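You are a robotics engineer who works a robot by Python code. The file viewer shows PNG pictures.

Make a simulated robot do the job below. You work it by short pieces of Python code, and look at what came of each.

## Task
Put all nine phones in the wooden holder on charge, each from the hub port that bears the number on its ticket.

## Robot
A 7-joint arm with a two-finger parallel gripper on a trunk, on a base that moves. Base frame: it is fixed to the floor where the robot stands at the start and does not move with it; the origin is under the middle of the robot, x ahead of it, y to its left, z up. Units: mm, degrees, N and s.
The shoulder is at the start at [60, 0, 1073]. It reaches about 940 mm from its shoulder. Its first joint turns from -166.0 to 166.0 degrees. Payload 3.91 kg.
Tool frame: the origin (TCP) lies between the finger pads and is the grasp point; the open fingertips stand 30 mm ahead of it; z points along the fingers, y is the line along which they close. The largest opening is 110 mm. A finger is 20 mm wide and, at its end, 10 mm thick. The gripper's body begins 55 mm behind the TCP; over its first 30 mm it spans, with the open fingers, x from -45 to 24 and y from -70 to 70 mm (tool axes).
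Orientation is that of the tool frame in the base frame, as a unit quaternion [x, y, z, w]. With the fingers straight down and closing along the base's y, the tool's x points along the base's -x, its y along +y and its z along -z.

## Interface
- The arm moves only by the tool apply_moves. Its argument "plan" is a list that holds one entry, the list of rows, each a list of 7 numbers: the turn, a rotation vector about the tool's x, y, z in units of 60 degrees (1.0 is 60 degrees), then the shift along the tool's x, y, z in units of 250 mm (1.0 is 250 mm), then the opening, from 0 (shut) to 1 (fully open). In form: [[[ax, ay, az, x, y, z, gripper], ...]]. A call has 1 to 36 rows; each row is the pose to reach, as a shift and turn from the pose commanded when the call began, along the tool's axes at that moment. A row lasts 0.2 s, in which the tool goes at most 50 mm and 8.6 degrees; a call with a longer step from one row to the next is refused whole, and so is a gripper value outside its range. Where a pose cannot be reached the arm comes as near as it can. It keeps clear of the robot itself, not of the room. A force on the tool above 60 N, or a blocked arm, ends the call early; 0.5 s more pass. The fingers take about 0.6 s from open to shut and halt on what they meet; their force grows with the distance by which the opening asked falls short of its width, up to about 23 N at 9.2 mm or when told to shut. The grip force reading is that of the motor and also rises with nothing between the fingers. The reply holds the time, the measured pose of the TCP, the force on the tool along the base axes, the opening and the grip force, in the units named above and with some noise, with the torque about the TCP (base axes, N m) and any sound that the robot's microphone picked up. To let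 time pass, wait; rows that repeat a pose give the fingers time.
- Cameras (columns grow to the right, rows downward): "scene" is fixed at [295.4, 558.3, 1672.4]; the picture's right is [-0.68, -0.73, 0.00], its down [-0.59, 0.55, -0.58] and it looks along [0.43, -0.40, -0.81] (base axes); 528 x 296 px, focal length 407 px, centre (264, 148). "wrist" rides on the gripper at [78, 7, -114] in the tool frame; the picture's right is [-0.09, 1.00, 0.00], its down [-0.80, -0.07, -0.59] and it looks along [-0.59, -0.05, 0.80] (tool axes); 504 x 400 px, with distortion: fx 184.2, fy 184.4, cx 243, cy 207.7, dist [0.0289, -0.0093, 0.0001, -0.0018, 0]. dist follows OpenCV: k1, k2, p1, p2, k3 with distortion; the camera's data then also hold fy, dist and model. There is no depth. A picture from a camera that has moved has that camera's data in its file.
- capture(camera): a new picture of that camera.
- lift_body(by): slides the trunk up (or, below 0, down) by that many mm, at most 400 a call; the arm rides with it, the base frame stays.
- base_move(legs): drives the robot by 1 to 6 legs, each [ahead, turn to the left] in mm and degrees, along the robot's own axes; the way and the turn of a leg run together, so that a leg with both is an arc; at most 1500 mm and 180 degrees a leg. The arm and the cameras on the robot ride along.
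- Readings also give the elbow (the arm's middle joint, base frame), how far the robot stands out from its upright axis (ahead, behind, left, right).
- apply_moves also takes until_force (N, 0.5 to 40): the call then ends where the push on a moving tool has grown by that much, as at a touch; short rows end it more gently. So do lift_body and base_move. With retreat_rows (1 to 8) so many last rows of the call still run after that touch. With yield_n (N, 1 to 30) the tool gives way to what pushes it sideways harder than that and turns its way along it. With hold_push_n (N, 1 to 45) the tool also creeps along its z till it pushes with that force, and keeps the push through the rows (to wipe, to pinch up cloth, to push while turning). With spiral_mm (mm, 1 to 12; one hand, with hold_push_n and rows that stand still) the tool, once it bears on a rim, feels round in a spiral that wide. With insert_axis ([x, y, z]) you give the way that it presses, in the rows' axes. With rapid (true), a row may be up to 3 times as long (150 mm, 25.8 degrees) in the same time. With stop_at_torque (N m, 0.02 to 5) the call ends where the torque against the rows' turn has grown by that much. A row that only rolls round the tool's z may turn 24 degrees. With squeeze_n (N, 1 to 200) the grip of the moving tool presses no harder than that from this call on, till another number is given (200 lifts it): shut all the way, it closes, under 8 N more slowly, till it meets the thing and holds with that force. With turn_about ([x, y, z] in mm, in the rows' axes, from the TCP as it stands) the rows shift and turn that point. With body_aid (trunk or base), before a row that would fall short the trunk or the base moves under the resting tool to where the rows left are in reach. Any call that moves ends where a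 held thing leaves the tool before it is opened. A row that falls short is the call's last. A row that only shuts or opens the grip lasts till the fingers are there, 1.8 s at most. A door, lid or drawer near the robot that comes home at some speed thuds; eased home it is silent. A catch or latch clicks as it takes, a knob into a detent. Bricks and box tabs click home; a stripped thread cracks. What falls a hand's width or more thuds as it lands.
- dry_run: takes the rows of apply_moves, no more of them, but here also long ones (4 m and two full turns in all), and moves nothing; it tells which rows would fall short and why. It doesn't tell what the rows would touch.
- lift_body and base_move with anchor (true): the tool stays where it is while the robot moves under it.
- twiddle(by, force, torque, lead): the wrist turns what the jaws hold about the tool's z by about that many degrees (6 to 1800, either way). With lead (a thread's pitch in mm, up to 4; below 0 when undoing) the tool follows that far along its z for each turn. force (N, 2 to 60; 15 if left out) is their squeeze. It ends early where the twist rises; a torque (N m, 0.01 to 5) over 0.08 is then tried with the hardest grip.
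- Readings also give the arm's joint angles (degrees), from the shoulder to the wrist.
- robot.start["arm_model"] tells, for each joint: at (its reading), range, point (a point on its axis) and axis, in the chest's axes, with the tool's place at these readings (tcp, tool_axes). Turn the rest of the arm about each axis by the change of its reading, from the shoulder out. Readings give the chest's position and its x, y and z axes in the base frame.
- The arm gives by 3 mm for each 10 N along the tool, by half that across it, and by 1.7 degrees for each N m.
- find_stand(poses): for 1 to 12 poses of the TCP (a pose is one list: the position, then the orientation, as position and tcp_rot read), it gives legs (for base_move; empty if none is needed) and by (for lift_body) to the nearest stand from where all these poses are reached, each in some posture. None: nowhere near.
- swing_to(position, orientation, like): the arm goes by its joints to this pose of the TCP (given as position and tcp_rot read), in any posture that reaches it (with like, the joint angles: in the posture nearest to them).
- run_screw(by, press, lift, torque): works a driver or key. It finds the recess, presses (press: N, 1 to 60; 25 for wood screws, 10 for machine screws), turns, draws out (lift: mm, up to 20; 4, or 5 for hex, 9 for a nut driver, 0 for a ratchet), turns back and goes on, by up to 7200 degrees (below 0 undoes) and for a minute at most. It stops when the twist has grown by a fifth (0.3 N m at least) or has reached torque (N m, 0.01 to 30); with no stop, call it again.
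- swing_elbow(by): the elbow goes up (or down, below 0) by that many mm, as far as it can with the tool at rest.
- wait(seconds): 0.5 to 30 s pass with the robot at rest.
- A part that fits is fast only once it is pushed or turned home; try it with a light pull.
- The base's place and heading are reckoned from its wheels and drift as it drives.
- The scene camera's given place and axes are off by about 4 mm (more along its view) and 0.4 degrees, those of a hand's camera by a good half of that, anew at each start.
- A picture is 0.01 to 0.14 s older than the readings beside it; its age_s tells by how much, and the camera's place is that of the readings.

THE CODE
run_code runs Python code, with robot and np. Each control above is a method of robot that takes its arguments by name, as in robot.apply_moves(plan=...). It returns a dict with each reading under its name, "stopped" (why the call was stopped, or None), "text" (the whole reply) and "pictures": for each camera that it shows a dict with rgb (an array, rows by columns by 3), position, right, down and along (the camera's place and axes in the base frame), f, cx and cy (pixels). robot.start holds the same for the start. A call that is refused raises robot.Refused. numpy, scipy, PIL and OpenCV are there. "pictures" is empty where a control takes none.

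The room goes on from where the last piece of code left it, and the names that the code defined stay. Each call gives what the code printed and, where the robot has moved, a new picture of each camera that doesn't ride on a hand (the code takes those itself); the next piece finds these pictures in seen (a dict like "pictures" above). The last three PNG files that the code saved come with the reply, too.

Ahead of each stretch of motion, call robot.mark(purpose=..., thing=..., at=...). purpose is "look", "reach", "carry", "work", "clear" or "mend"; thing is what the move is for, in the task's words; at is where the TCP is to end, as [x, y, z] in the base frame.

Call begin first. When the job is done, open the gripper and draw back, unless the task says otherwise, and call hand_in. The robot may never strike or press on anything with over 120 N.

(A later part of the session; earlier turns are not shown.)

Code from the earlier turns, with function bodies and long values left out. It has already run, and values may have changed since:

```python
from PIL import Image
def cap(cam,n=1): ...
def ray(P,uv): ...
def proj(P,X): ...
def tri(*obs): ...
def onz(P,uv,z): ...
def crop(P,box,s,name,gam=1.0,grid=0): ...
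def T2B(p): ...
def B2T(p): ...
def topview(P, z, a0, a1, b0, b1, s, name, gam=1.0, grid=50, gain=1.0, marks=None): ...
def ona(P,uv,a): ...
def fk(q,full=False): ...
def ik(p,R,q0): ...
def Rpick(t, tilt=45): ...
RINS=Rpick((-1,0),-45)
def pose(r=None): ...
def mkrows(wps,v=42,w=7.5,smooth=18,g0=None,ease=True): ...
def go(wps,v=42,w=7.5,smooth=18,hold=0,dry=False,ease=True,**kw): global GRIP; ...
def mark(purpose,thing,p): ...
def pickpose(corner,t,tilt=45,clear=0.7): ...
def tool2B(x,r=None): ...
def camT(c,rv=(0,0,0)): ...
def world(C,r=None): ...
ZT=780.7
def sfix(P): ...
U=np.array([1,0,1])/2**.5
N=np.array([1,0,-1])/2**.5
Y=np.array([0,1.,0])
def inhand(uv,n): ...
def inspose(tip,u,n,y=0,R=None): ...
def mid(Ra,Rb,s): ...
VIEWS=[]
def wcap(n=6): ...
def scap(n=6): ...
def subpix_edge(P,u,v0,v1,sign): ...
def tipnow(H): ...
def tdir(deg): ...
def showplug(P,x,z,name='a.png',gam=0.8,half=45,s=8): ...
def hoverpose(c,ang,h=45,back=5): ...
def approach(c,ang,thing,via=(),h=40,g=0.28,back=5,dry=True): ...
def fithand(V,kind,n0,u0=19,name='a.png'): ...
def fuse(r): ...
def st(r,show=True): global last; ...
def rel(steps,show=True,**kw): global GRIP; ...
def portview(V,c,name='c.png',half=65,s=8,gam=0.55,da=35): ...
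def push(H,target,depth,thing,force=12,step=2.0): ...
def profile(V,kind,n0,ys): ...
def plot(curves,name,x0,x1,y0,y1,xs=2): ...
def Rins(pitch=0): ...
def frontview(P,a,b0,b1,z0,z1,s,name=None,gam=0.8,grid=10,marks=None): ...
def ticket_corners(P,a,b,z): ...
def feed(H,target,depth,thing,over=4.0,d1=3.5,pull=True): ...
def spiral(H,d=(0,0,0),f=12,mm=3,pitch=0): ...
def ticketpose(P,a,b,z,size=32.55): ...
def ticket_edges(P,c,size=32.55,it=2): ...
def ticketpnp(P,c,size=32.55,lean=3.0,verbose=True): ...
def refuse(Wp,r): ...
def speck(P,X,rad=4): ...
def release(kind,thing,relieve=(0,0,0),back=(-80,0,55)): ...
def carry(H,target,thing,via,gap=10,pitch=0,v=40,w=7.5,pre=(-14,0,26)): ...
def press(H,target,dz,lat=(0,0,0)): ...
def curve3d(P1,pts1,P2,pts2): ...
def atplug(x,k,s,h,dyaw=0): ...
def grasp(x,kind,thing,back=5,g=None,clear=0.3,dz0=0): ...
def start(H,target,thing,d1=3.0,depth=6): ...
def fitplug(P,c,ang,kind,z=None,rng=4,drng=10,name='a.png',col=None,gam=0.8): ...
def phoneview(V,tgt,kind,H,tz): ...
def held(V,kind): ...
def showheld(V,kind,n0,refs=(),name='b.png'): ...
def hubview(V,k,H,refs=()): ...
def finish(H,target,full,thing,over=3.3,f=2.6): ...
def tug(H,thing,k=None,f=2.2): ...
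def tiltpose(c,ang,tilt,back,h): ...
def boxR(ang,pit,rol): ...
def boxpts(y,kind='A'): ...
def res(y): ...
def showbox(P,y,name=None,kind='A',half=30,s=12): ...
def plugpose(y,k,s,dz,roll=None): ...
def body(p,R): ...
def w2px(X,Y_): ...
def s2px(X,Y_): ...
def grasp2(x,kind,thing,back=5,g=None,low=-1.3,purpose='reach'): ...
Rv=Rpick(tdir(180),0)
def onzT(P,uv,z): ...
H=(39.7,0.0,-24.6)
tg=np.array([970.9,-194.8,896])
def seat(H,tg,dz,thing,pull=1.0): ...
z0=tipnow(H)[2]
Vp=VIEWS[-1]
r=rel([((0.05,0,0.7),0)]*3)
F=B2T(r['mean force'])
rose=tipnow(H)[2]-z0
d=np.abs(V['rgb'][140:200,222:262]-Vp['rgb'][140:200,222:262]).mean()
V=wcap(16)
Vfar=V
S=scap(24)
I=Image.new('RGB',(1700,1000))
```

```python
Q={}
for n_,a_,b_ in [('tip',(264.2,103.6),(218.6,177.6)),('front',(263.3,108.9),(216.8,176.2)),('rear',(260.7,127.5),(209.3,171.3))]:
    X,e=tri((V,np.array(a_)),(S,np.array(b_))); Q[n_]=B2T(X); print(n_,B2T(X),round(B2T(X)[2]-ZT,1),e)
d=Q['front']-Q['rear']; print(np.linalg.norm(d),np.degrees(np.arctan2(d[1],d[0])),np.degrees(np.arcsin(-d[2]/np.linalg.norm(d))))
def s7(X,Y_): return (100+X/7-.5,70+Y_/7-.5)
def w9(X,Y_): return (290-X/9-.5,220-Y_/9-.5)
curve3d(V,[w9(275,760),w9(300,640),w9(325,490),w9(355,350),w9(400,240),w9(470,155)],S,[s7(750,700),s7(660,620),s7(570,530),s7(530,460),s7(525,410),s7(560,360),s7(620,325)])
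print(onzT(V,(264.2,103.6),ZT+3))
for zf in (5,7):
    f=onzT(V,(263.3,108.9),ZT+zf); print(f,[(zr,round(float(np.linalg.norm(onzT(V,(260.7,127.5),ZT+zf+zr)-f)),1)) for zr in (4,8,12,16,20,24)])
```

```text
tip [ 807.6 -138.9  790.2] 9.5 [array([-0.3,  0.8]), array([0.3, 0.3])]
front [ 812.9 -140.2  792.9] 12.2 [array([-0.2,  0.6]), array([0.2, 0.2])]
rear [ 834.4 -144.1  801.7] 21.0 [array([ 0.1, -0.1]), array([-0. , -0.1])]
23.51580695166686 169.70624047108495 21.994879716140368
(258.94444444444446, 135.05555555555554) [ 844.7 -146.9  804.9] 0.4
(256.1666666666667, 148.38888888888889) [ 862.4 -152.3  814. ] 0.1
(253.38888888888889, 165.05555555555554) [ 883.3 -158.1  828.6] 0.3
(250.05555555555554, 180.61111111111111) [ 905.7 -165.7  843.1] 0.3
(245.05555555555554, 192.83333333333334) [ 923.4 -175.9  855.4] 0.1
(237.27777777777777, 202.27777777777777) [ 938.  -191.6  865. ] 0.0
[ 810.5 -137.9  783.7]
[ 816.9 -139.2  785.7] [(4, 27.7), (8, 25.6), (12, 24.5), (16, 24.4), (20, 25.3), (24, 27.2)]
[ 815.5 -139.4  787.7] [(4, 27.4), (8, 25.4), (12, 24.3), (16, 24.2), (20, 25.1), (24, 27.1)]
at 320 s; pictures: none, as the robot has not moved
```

```python
topview(V,ZT+4,720,900,-500,-320,5,'tv.png',grid=20,gam=0.7)
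f=np.array([816,-139.3,ZT+6.5]); Rb=boxR(169.5,28,0); y=np.array([*(f-Rb[:,0]*12.5),169.5,28,0])
Rg=Rpick(tdir(169.5),12); pg=y[:3]+Rb[:,0]*1.0-Rg[:,2]*26; print(pg); print(body(pg,Rg)[[0,1,4,5]])
g=22/110; p0,R0=pose()
wp=[(np.array([800,-148,900]),mid(R0,Rg,0.75),g),(pg+[-5,0,24],Rg,g)]
r=go(wp,dry=True)
if 'every row is in reach' in r['text']:
    mark('reach','white plug of port 5 for the brown phone',pg); go(wp)
    V=wcap(10); showbox(V,np.r_[y[:5],90],'a.png',kind='C',half=35,s=12); crop(V,(0,0,504,400),2.5,'w.png',0.7)
```

```text
[ 831.3 -142.1  818. ]
[[ 873.1 -221.1  862.5]
 [ 898.6  -83.4  862.5]
 [ 879.2 -222.2  891.8]
 [ 904.7  -84.5  891.8]]
7 every row is in reach
t 322.1 P [ 825.7 -140.3  841.3] F [-0.4  0.6 -0.2] mF None w 21.1 q [ 0 50  6 92 -2 51 16]
at 322 s; pictures: scene, tv.png, a.png, w.png
```

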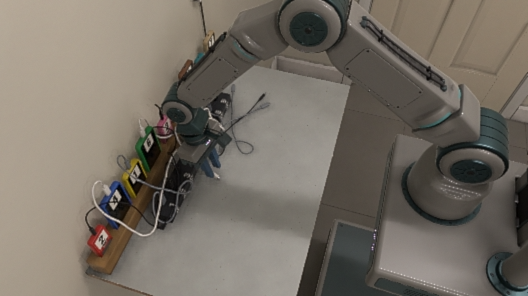

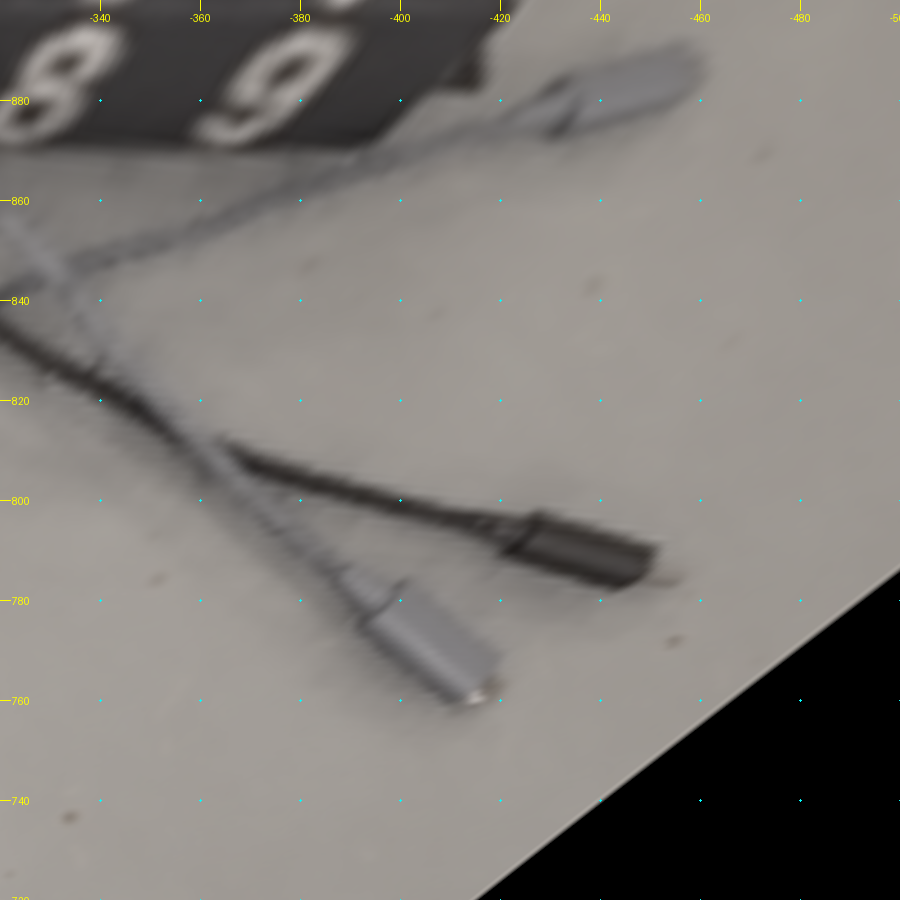

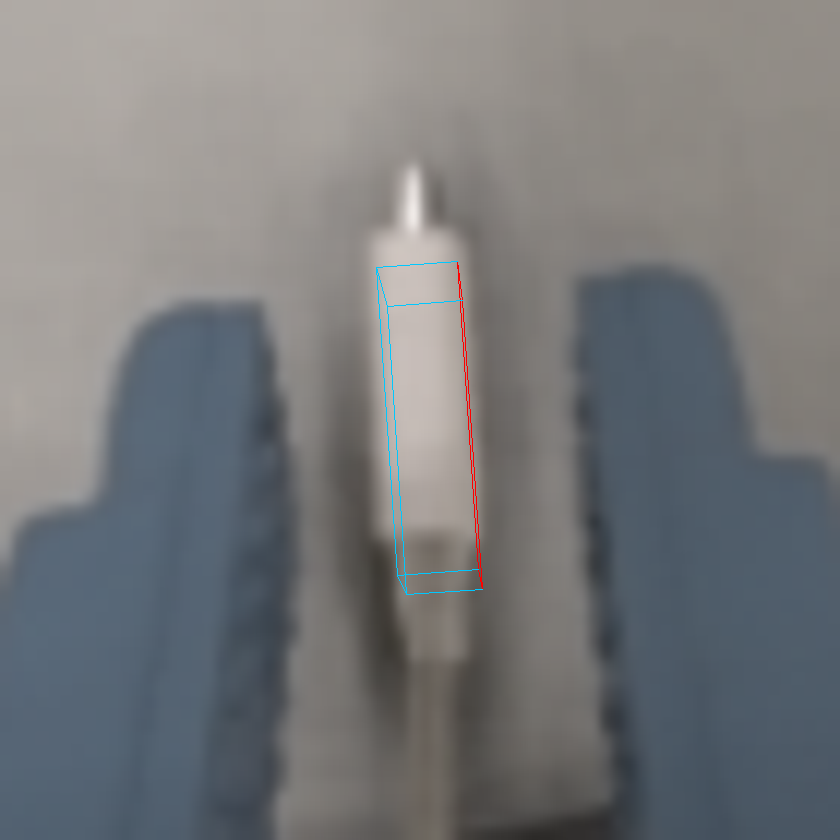

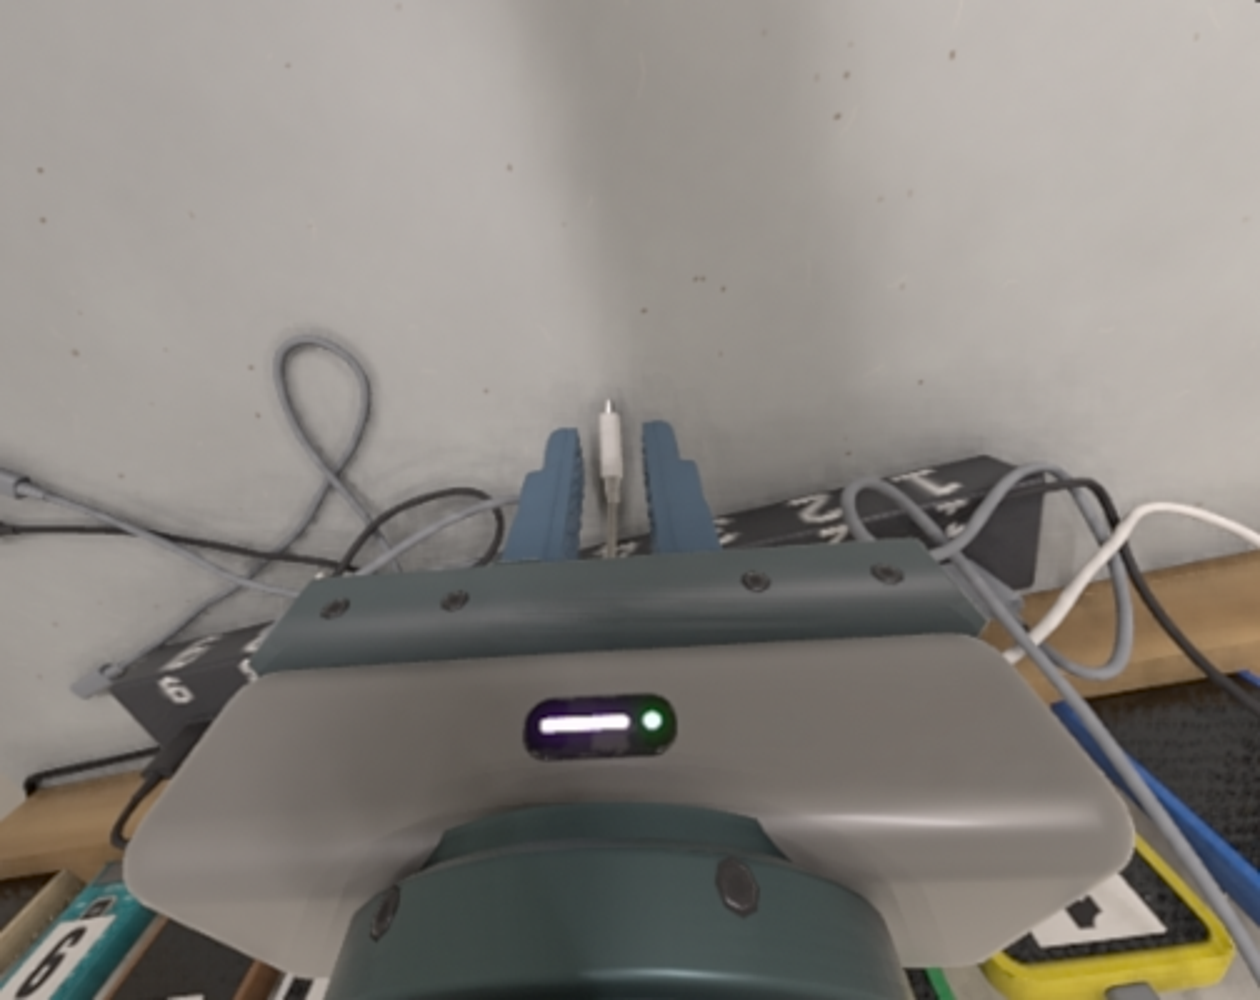

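```python
uv0=proj(V,T2B(boxpts(np.r_[y[:5],90],'C'))).mean(0).astype(int); px=lambda X,Y_:np.array([uv0[0]-35+X/12-.5,uv0[1]-35+Y_/12-.5])
for n_,a_,b_ in [('tip',px(413,165),(264.2,103.6)),('front',px(415,232),(263.3,108.9)),('rear',px(428,530),(260.7,127.5))]:
    X,e=tri((V,a_),(Vfar,np.array(b_))); Q[n_]=B2T(X); print(n_,B2T(X),round(B2T(X)[2]-ZT,1),e)
d=Q['front']-Q['rear']; print(np.linalg.norm(d),np.degrees(np.arctan2(d[1],d[0])),np.degrees(np.arcsin(-d[2]/np.linalg.norm(d))))
```

```text
tip [ 806.3 -137.8  790. ] 9.3 [array([-0.6,  0.4]), array([ 0.5, -0.3])]
front [ 810.7 -139.1  794.3] 13.6 [array([-0.9,  0.6]), array([ 0.7, -0.4])]
rear [ 831.5 -143.5  804.8] 24.1 [array([-0.8,  0.7]), array([ 0.6, -0.4])]
23.746799684226485 168.01986714074908 26.35253547393806
at 322 s; pictures: none, as the robot has not moved
```

```python
y=np.array([823.6,-141.6,ZT+11.6,168.5,26,0]); Rb=boxR(*y[3:])
Rg=Rpick(tdir(168.5),12); pg=y[:3]+Rb[:,0]*1.0-Rg[:,2]*26.5
tipw=y[:3]+Rb[:,0]*18.5; tl=Rg.T@(tipw-pg); Rrel=Rb.T@Rg
def repose(tip,ang,pit,rol): R=boxR(ang,pit,rol)@Rrel; return np.array(tip,float)-R@tl,R
W=[repose(tipw+[-6,0,10],168.5,28,2),repose((775,-136,ZT+22),172,42,35),repose((742,-135,ZT+16),175,55,75),repose((746,-135,ZT+5),175,58,86)]
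for p_,R_ in W:
    B_=body(p_,R_); print(p_,'body low %.0f, far %.0f'%(B_[:,2].min()-ZT,B_[:,0].max()),'camera',p_+R_@[78,7,-114])
r=go([(pg,Rg,0.2)]+[(p_,R_,0.2) for p_,R_ in W],dry=True)
if 'every row is in reach' in r['text']:
    go([(pg+[-1,0,8],Rg,18/110),(pg,Rg,15/110)],v=14,smooth=5)
    r=rel([((0,0,0),0)]*2); V=wcap(6); fithand(V,'C',-20,name='a.png')
```

```text
[ 821.1 -141.6  828.5] body low 92, far 894 camera [ 767.7 -118.7  954. ]
[ 790.2 -126.   838. ] body low 73, far 871 camera [736.3 -32.8 924.8]
[ 758.7 -116.2  827.5] body low 29, far 861 camera [751.8  19.9 851.2]
[ 764.4 -115.7  815.1] body low 12, far 871 camera [778.8  21.6 823.9]
14 every row is in reach
t 323.0 P [ 828.6 -143.   817.8] F [0.7 0.6 0.6] mF None w 14.6 q [ 0 52  6 90 -2 49 16]
t 323.8 P [ 828.6 -143.3  817.8] F [-0.2  0.   0. ] mF [0.1 0.2 0.1] w 6.0 q [ 0 52  6 90 -2 49 16]
at 324 s; pictures: scene, a.png
```

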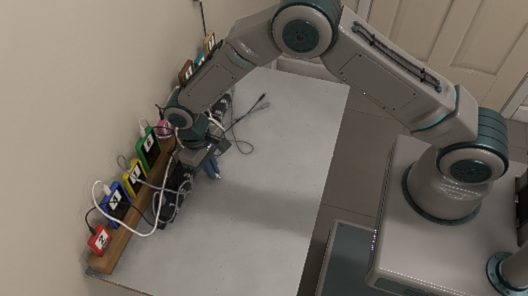

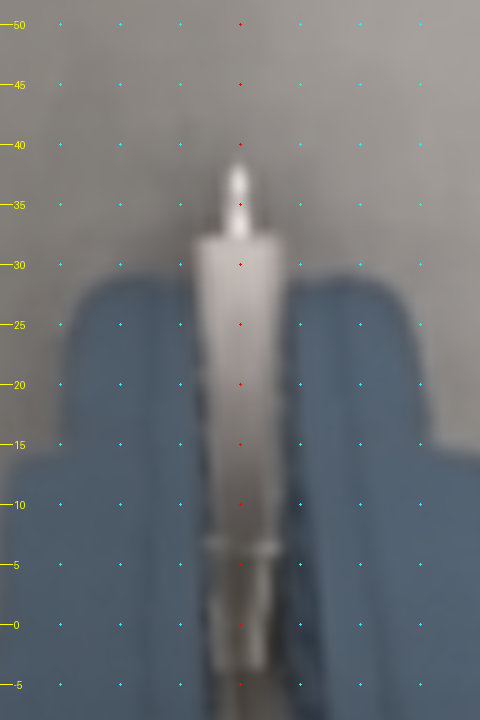

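```python
mark('carry','white plug of port 5, drawn out and turned flat',W[-1][0])
r=go([(p_,R_,0) for p_,R_ in W],v=25,w=7,smooth=10,until_force=2.5)
V=wcap(6); S=scap(12); crop(V,(0,0,504,400),2.5,'w.png',0.7); crop(S,(110,80,290,230),7,'s.png',0.7)
p,R=pose(); print('tip',p+R@tl)
```

```text
t 328.2 P [ 765.6 -116.9  815.6] F [0.7 0.3 0.1] mF None w 6.0 q [-45  70 -34  85  -7  73  98]
tip [ 747.3 -136.3  786.1]
at 328 s; pictures: scene, w.png, s.png
```

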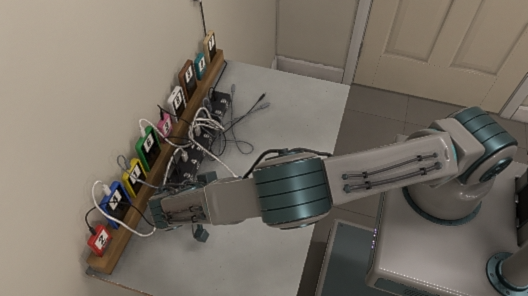

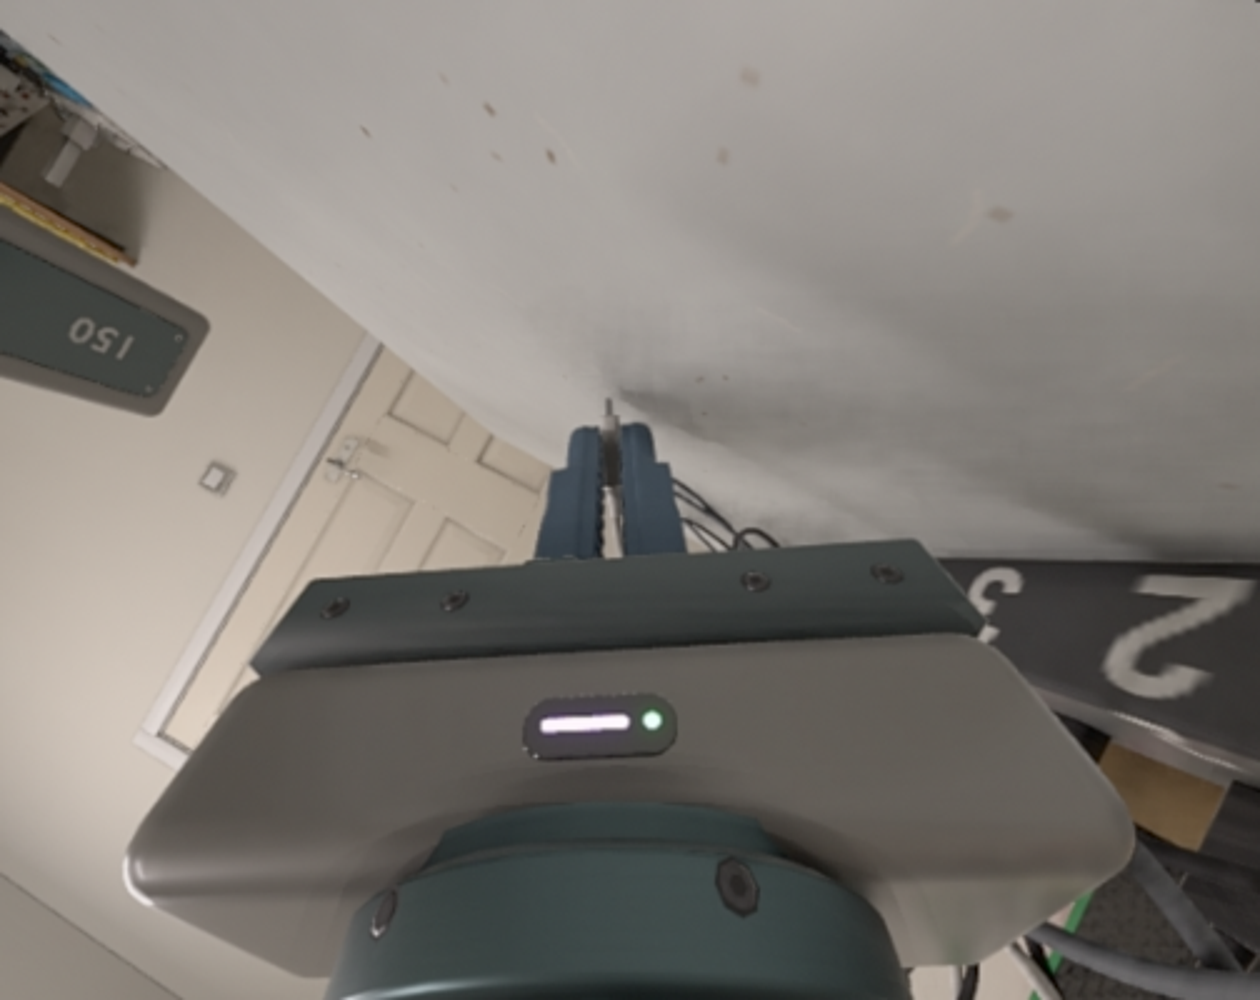

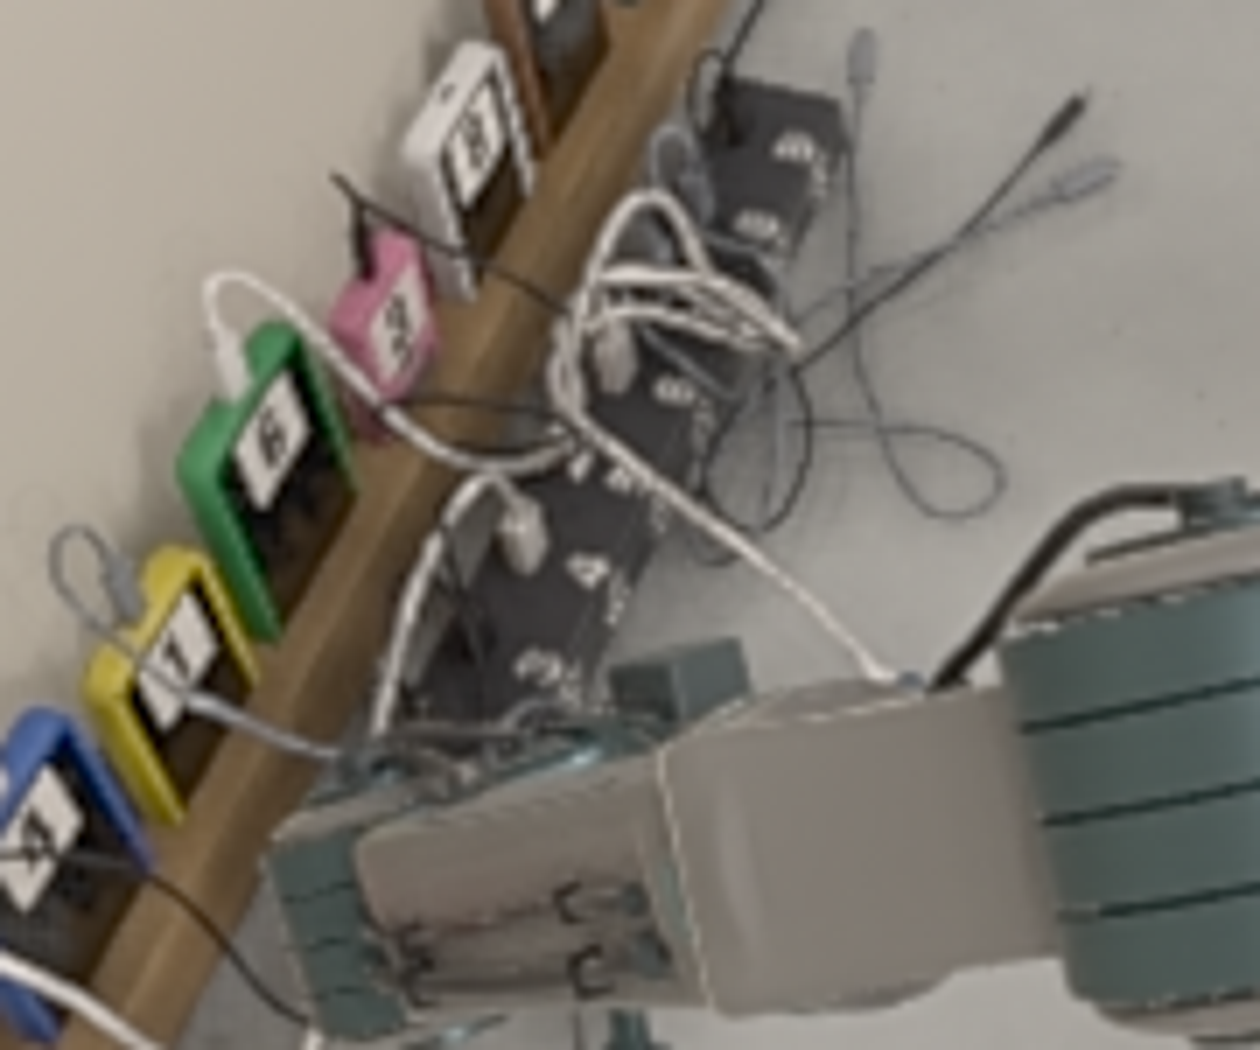

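```python
p0,R0=pose(); mark('clear','white plug of port 5',p0+[20,0,55])
rel([((6,-1.5,-0.5),0),((12,-3,-1.5),0),((13,-3,-1.0),16/110),((13,-3,-1.0),16/110)])
Vr=wcap(4); p0,R0=pose(); Rh=Rpick(tdir(170),18); g=24/110
wp=[(p0-R0[:,2]*28+[-4,0,4],R0,18/110),(np.array([782,-112,865]),mid(R0,Rh,0.45),g),(np.array([785,-140,866]),Rh,g)]
r=go(wp,dry=True)
if 'every row is in reach' in r['text']:
    go(wp,v=30,smooth=12)
    V=wcap(10); S=scap(12)
    I=Image.new('RGB',(1760,880)); I.paste(crop(Vr,(200,125,290,215),9,None,0.7,5),(0,0)); I.paste(crop(V,(190,125,300,235),8,None,0.7,5),(880,0)); I.save('a.png'); crop(S,(110,80,290,230),7,'s.png',0.7)
```

```text
t 329.3 P [ 779.  -120.1  814.5] F [ 0.4 -0.2  1. ] mF None w 16.0 q [-43  71 -34  81  -7  75  97]
15 every row is in reach
t 332.6 P [ 785.1 -139.4  865.1] F [-0.3 -0.9  0.3] mF None w 23.9 q [-3 45  2 97  3 56 11]
at 333 s; pictures: scene, a.png, s.png
```

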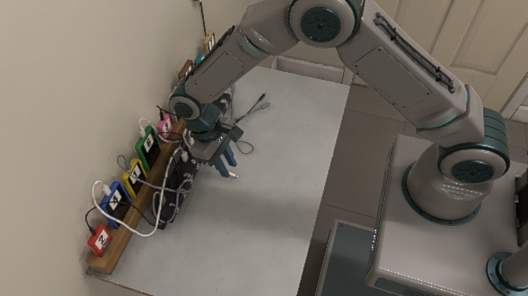

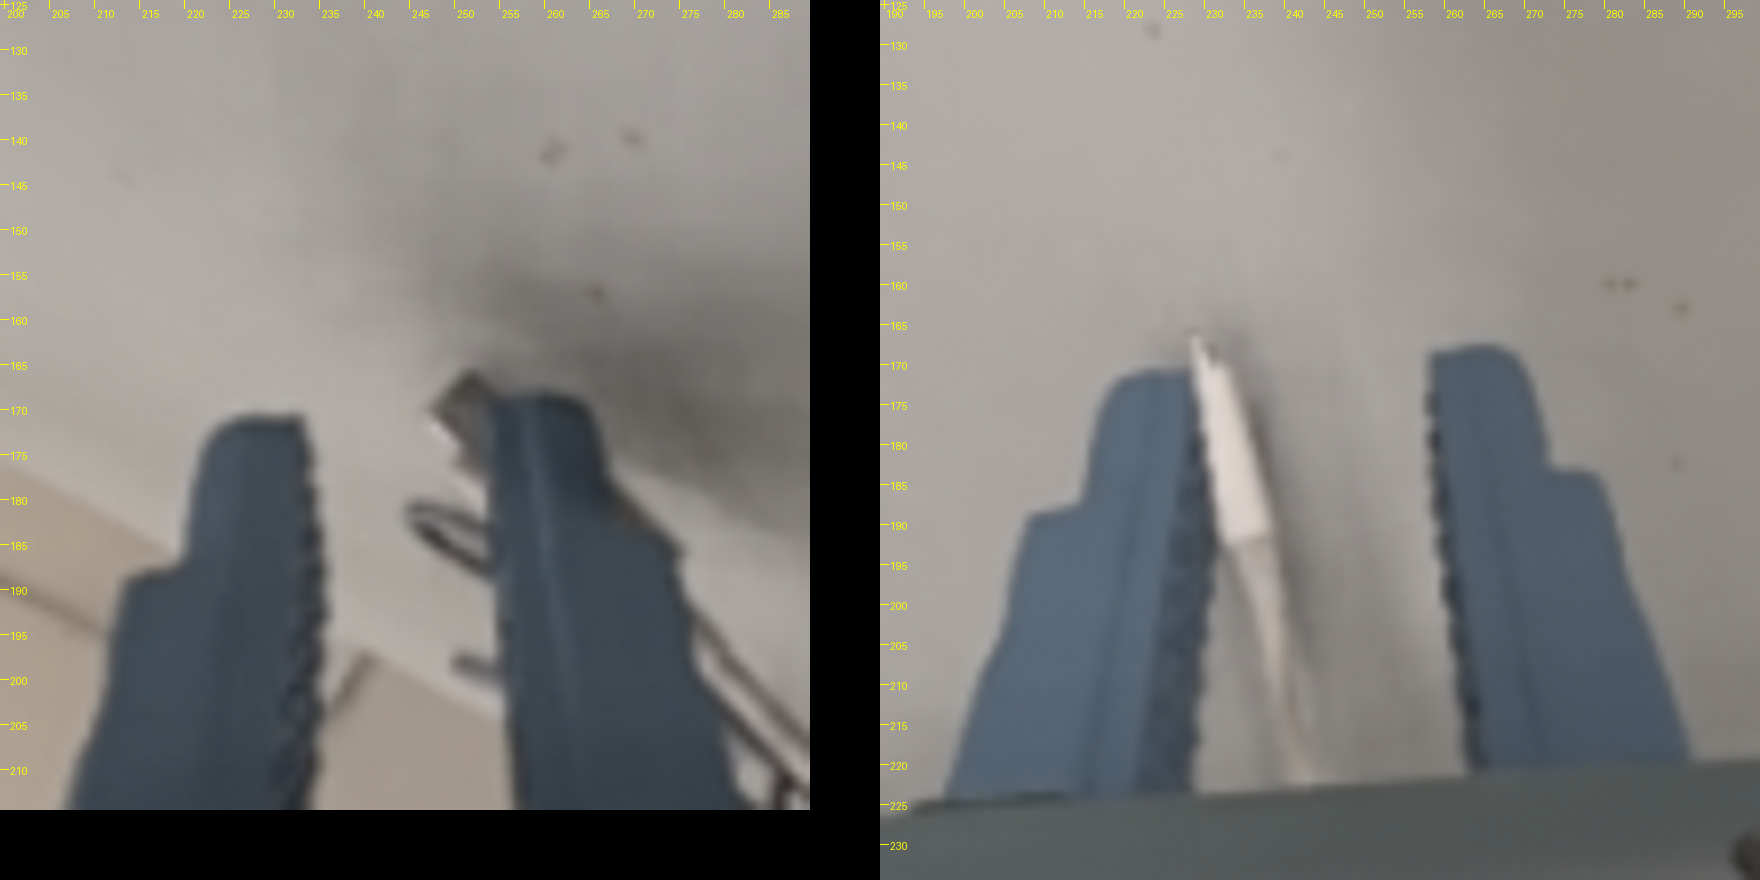

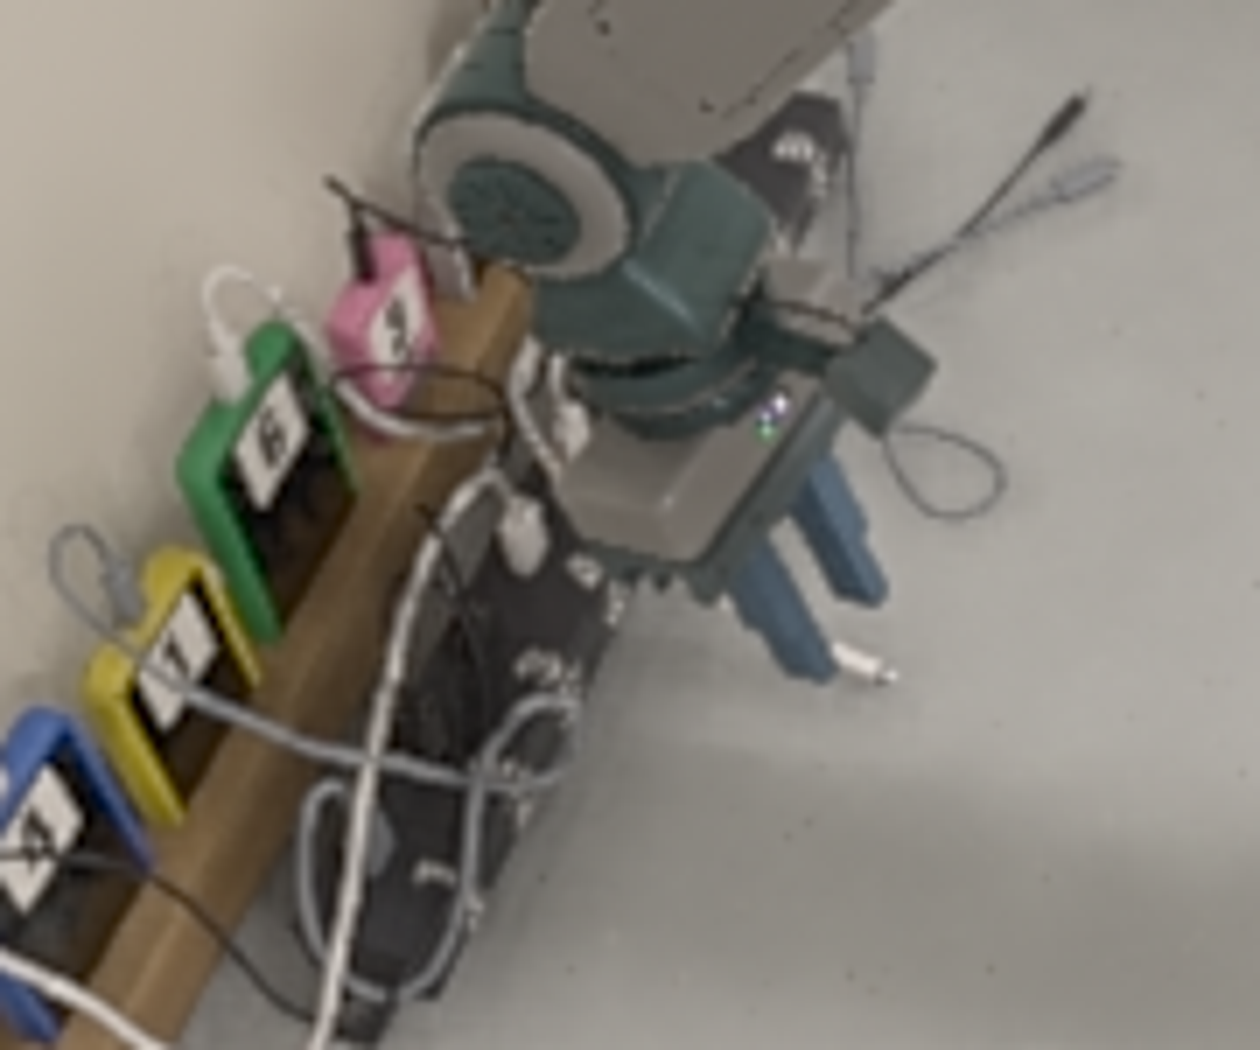

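```python
Vw3=V; c=(770.5,-406); ang=-136; p0,R0=pose()
ph,Rh=hoverpose(c,ang,32,4.8)
via=[(np.array([772,-200,895]),mid(R0,Rh,0.2),0.24),(np.array([772,-330,900]),mid(R0,Rh,0.8),0.24)]
V=approach(c,ang,'grey plug of port 8 for the white phone',via=via,h=32,g=0.24,back=4.8)
x=fitplug(V,c,ang,'M',rng=5,name='a.png')
crop(V,(0,0,504,400),2.5,'w.png',0.7); S=scap(12); crop(S,(110,70,300,220),7,'s.png',0.7)
```

```text
11 every row is in reach
t 335.2 P [ 785.  -393.   841.5] F [-0.1 -0.8 -0.9] mF None w 25.8 q [  7  59  -5  82 -34  71 -35]
fit a,b,ang,w,l [ 768.7 -408.5 -129.1    9.8   24.6] score 2.65
at 335 s; pictures: scene, a.png, w.png, s.png
```

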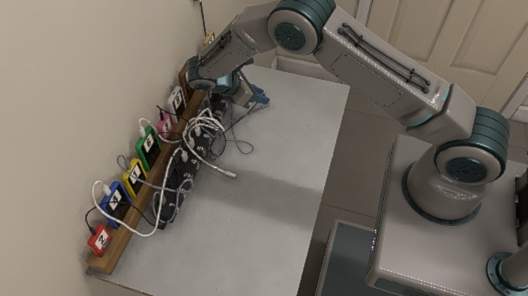

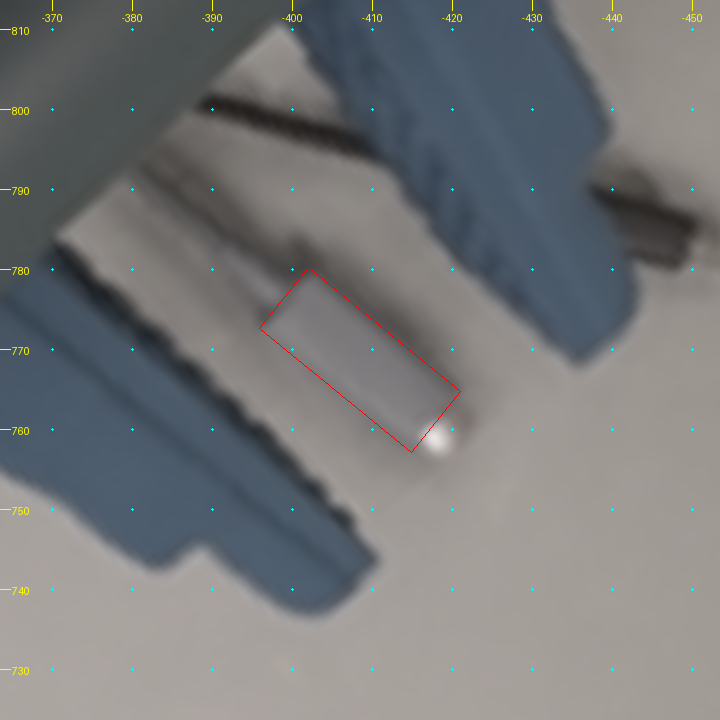

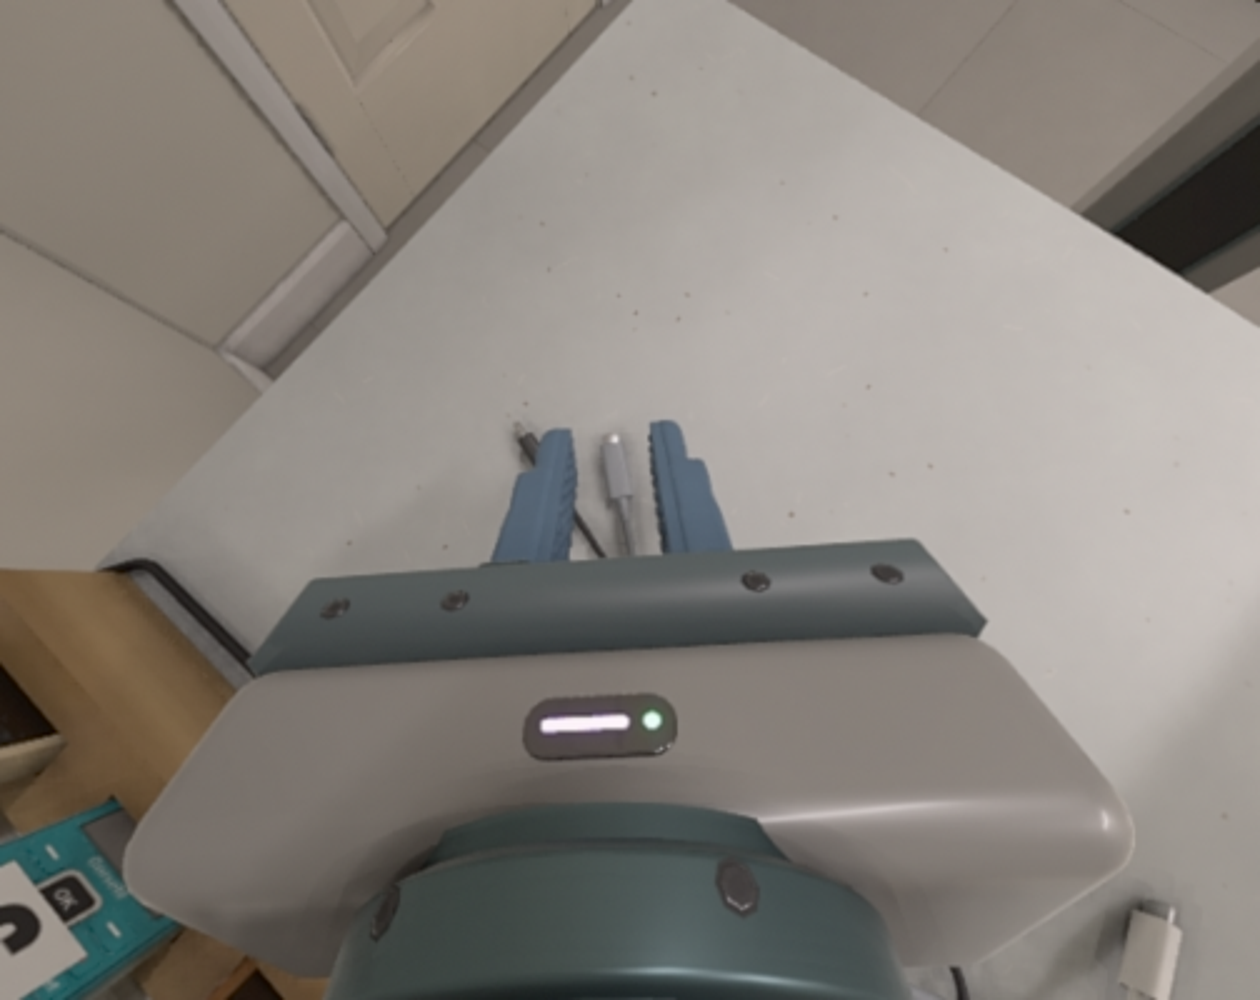

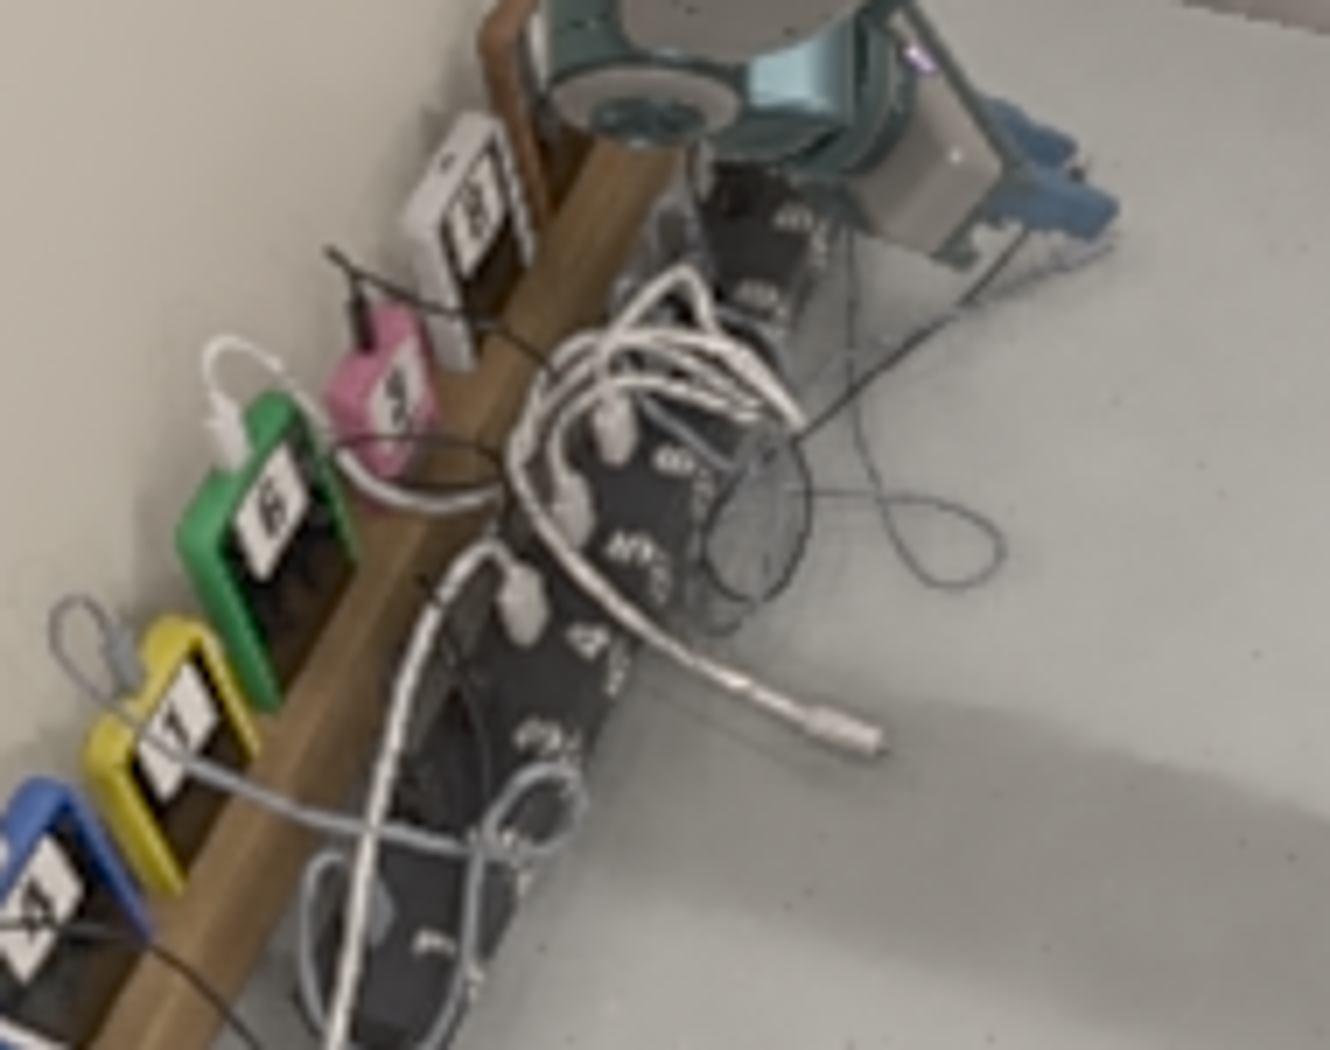

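```python
V,n0=grasp2(x,'M','grey plug of port 8 for the white phone',back=4.8,g=20/110,low=-1.2); Vh=V
if n0 is not None:
    print(n0); showheld(V,'M',n0,[VIEWS[42]])
I=Image.new('RGB',(480*3,720),'white')
for j,Q_ in enumerate([VIEWS[42],VIEWS[43],V]): I.paste(fithand(Q_,'M',-25,name=None),(480*j,0))
I.save('a.png')
```

```text
t 336.0 P [ 780.3 -393.3  813.1] F [-0.2  0.5 -0.7] mF None w 19.8 q [  6  60  -6  86 -38  65 -35]
t 336.9 P [ 781.2 -393.   808.3] F [ 0.1  0.6 -0.4] mF [-0.2  0.6  0.5] w 14.8 q [  5  61  -6  85 -38  64 -34]
t 337.6 P [ 781.  -393.5  808.3] F [-0.7  1.7  2.3] mF [-1.3  1.9  2.9] w 15.1 q [  6  61  -6  85 -38  65 -35]
height over nominal contact -0.7, fz 2.9
t 338.9 P [ 782.3 -393.6  808.3] F [-0.2 -0.2  1. ] mF [0.  0.3 0.2] w 9.9 q [  6  61  -6  85 -38  65 -35]
grip force 22.7
-25.03
at 339 s; pictures: scene, b.png, a.png
```

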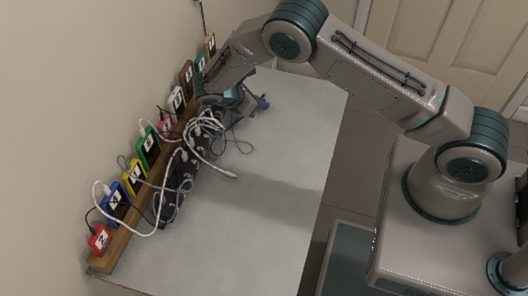

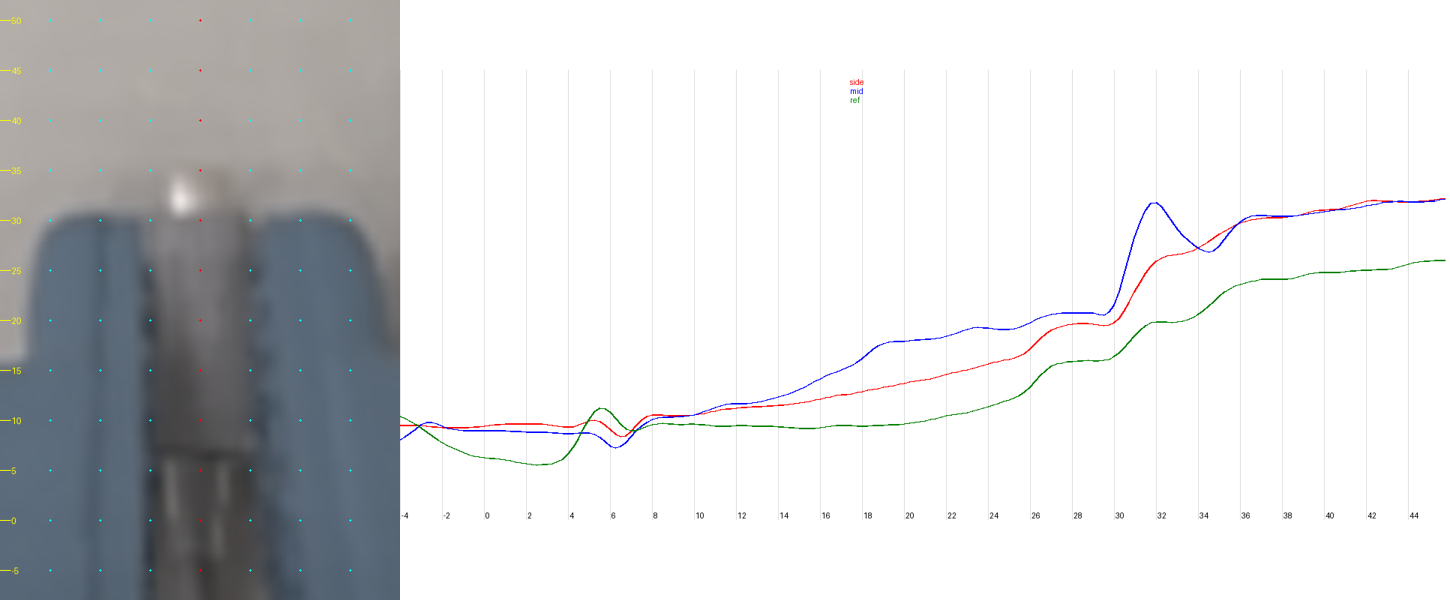

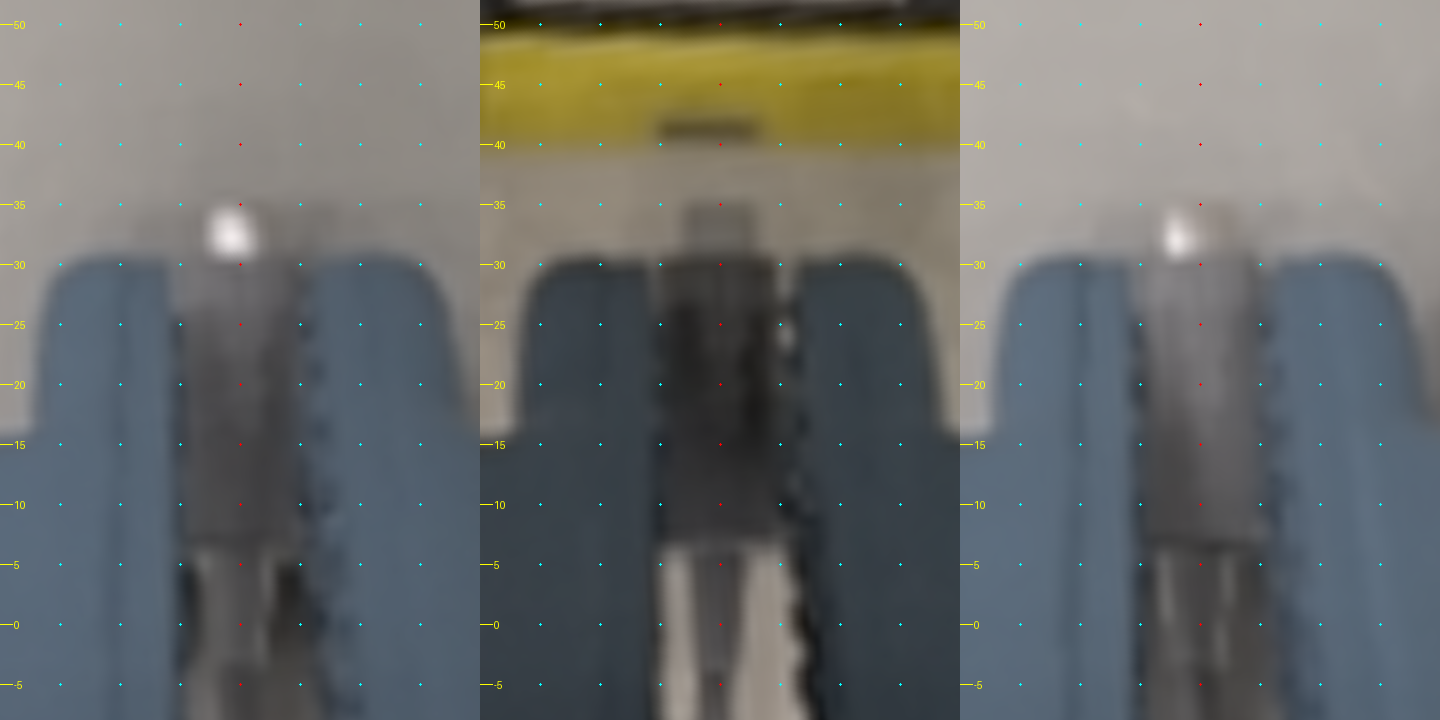

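```python
print(pose())
```

```text
(array([ 782.3, -393.6,  808.3]), array([[-0.4, -0.8, -0.4],
       [-0.5,  0.6, -0.6],
       [ 0.7, -0. , -0.7]]))
at 339 s; pictures: none, as the robot has not moved
```

```python
S=scap(8)
crop(S,(150,20,430,220),4,'a.png',0.8,20)
topview(S,ZT+10,660,1010,-600,-100,2.4,'b.png',grid=50,gam=0.8)
V=wcap(4)
Image.fromarray(np.clip(V['rgb'],0,255).astype('uint8')).resize((1008,800),Image.LANCZOS).save('c.png')
print(RINS, U,Y,N, Rv)
```

```text
[[-0.7  0.   0.7]
 [ 0.   1.  -0. ]
 [-0.7  0.  -0.7]] [0.7 0.  0.7] [0. 1. 0.] [ 0.7  0.  -0.7] [[-1.  0. -0.]
 [ 0.  1.  0.]
 [ 0.  0. -1.]]
at 339 s; pictures: a.png, b.png, c.png
```

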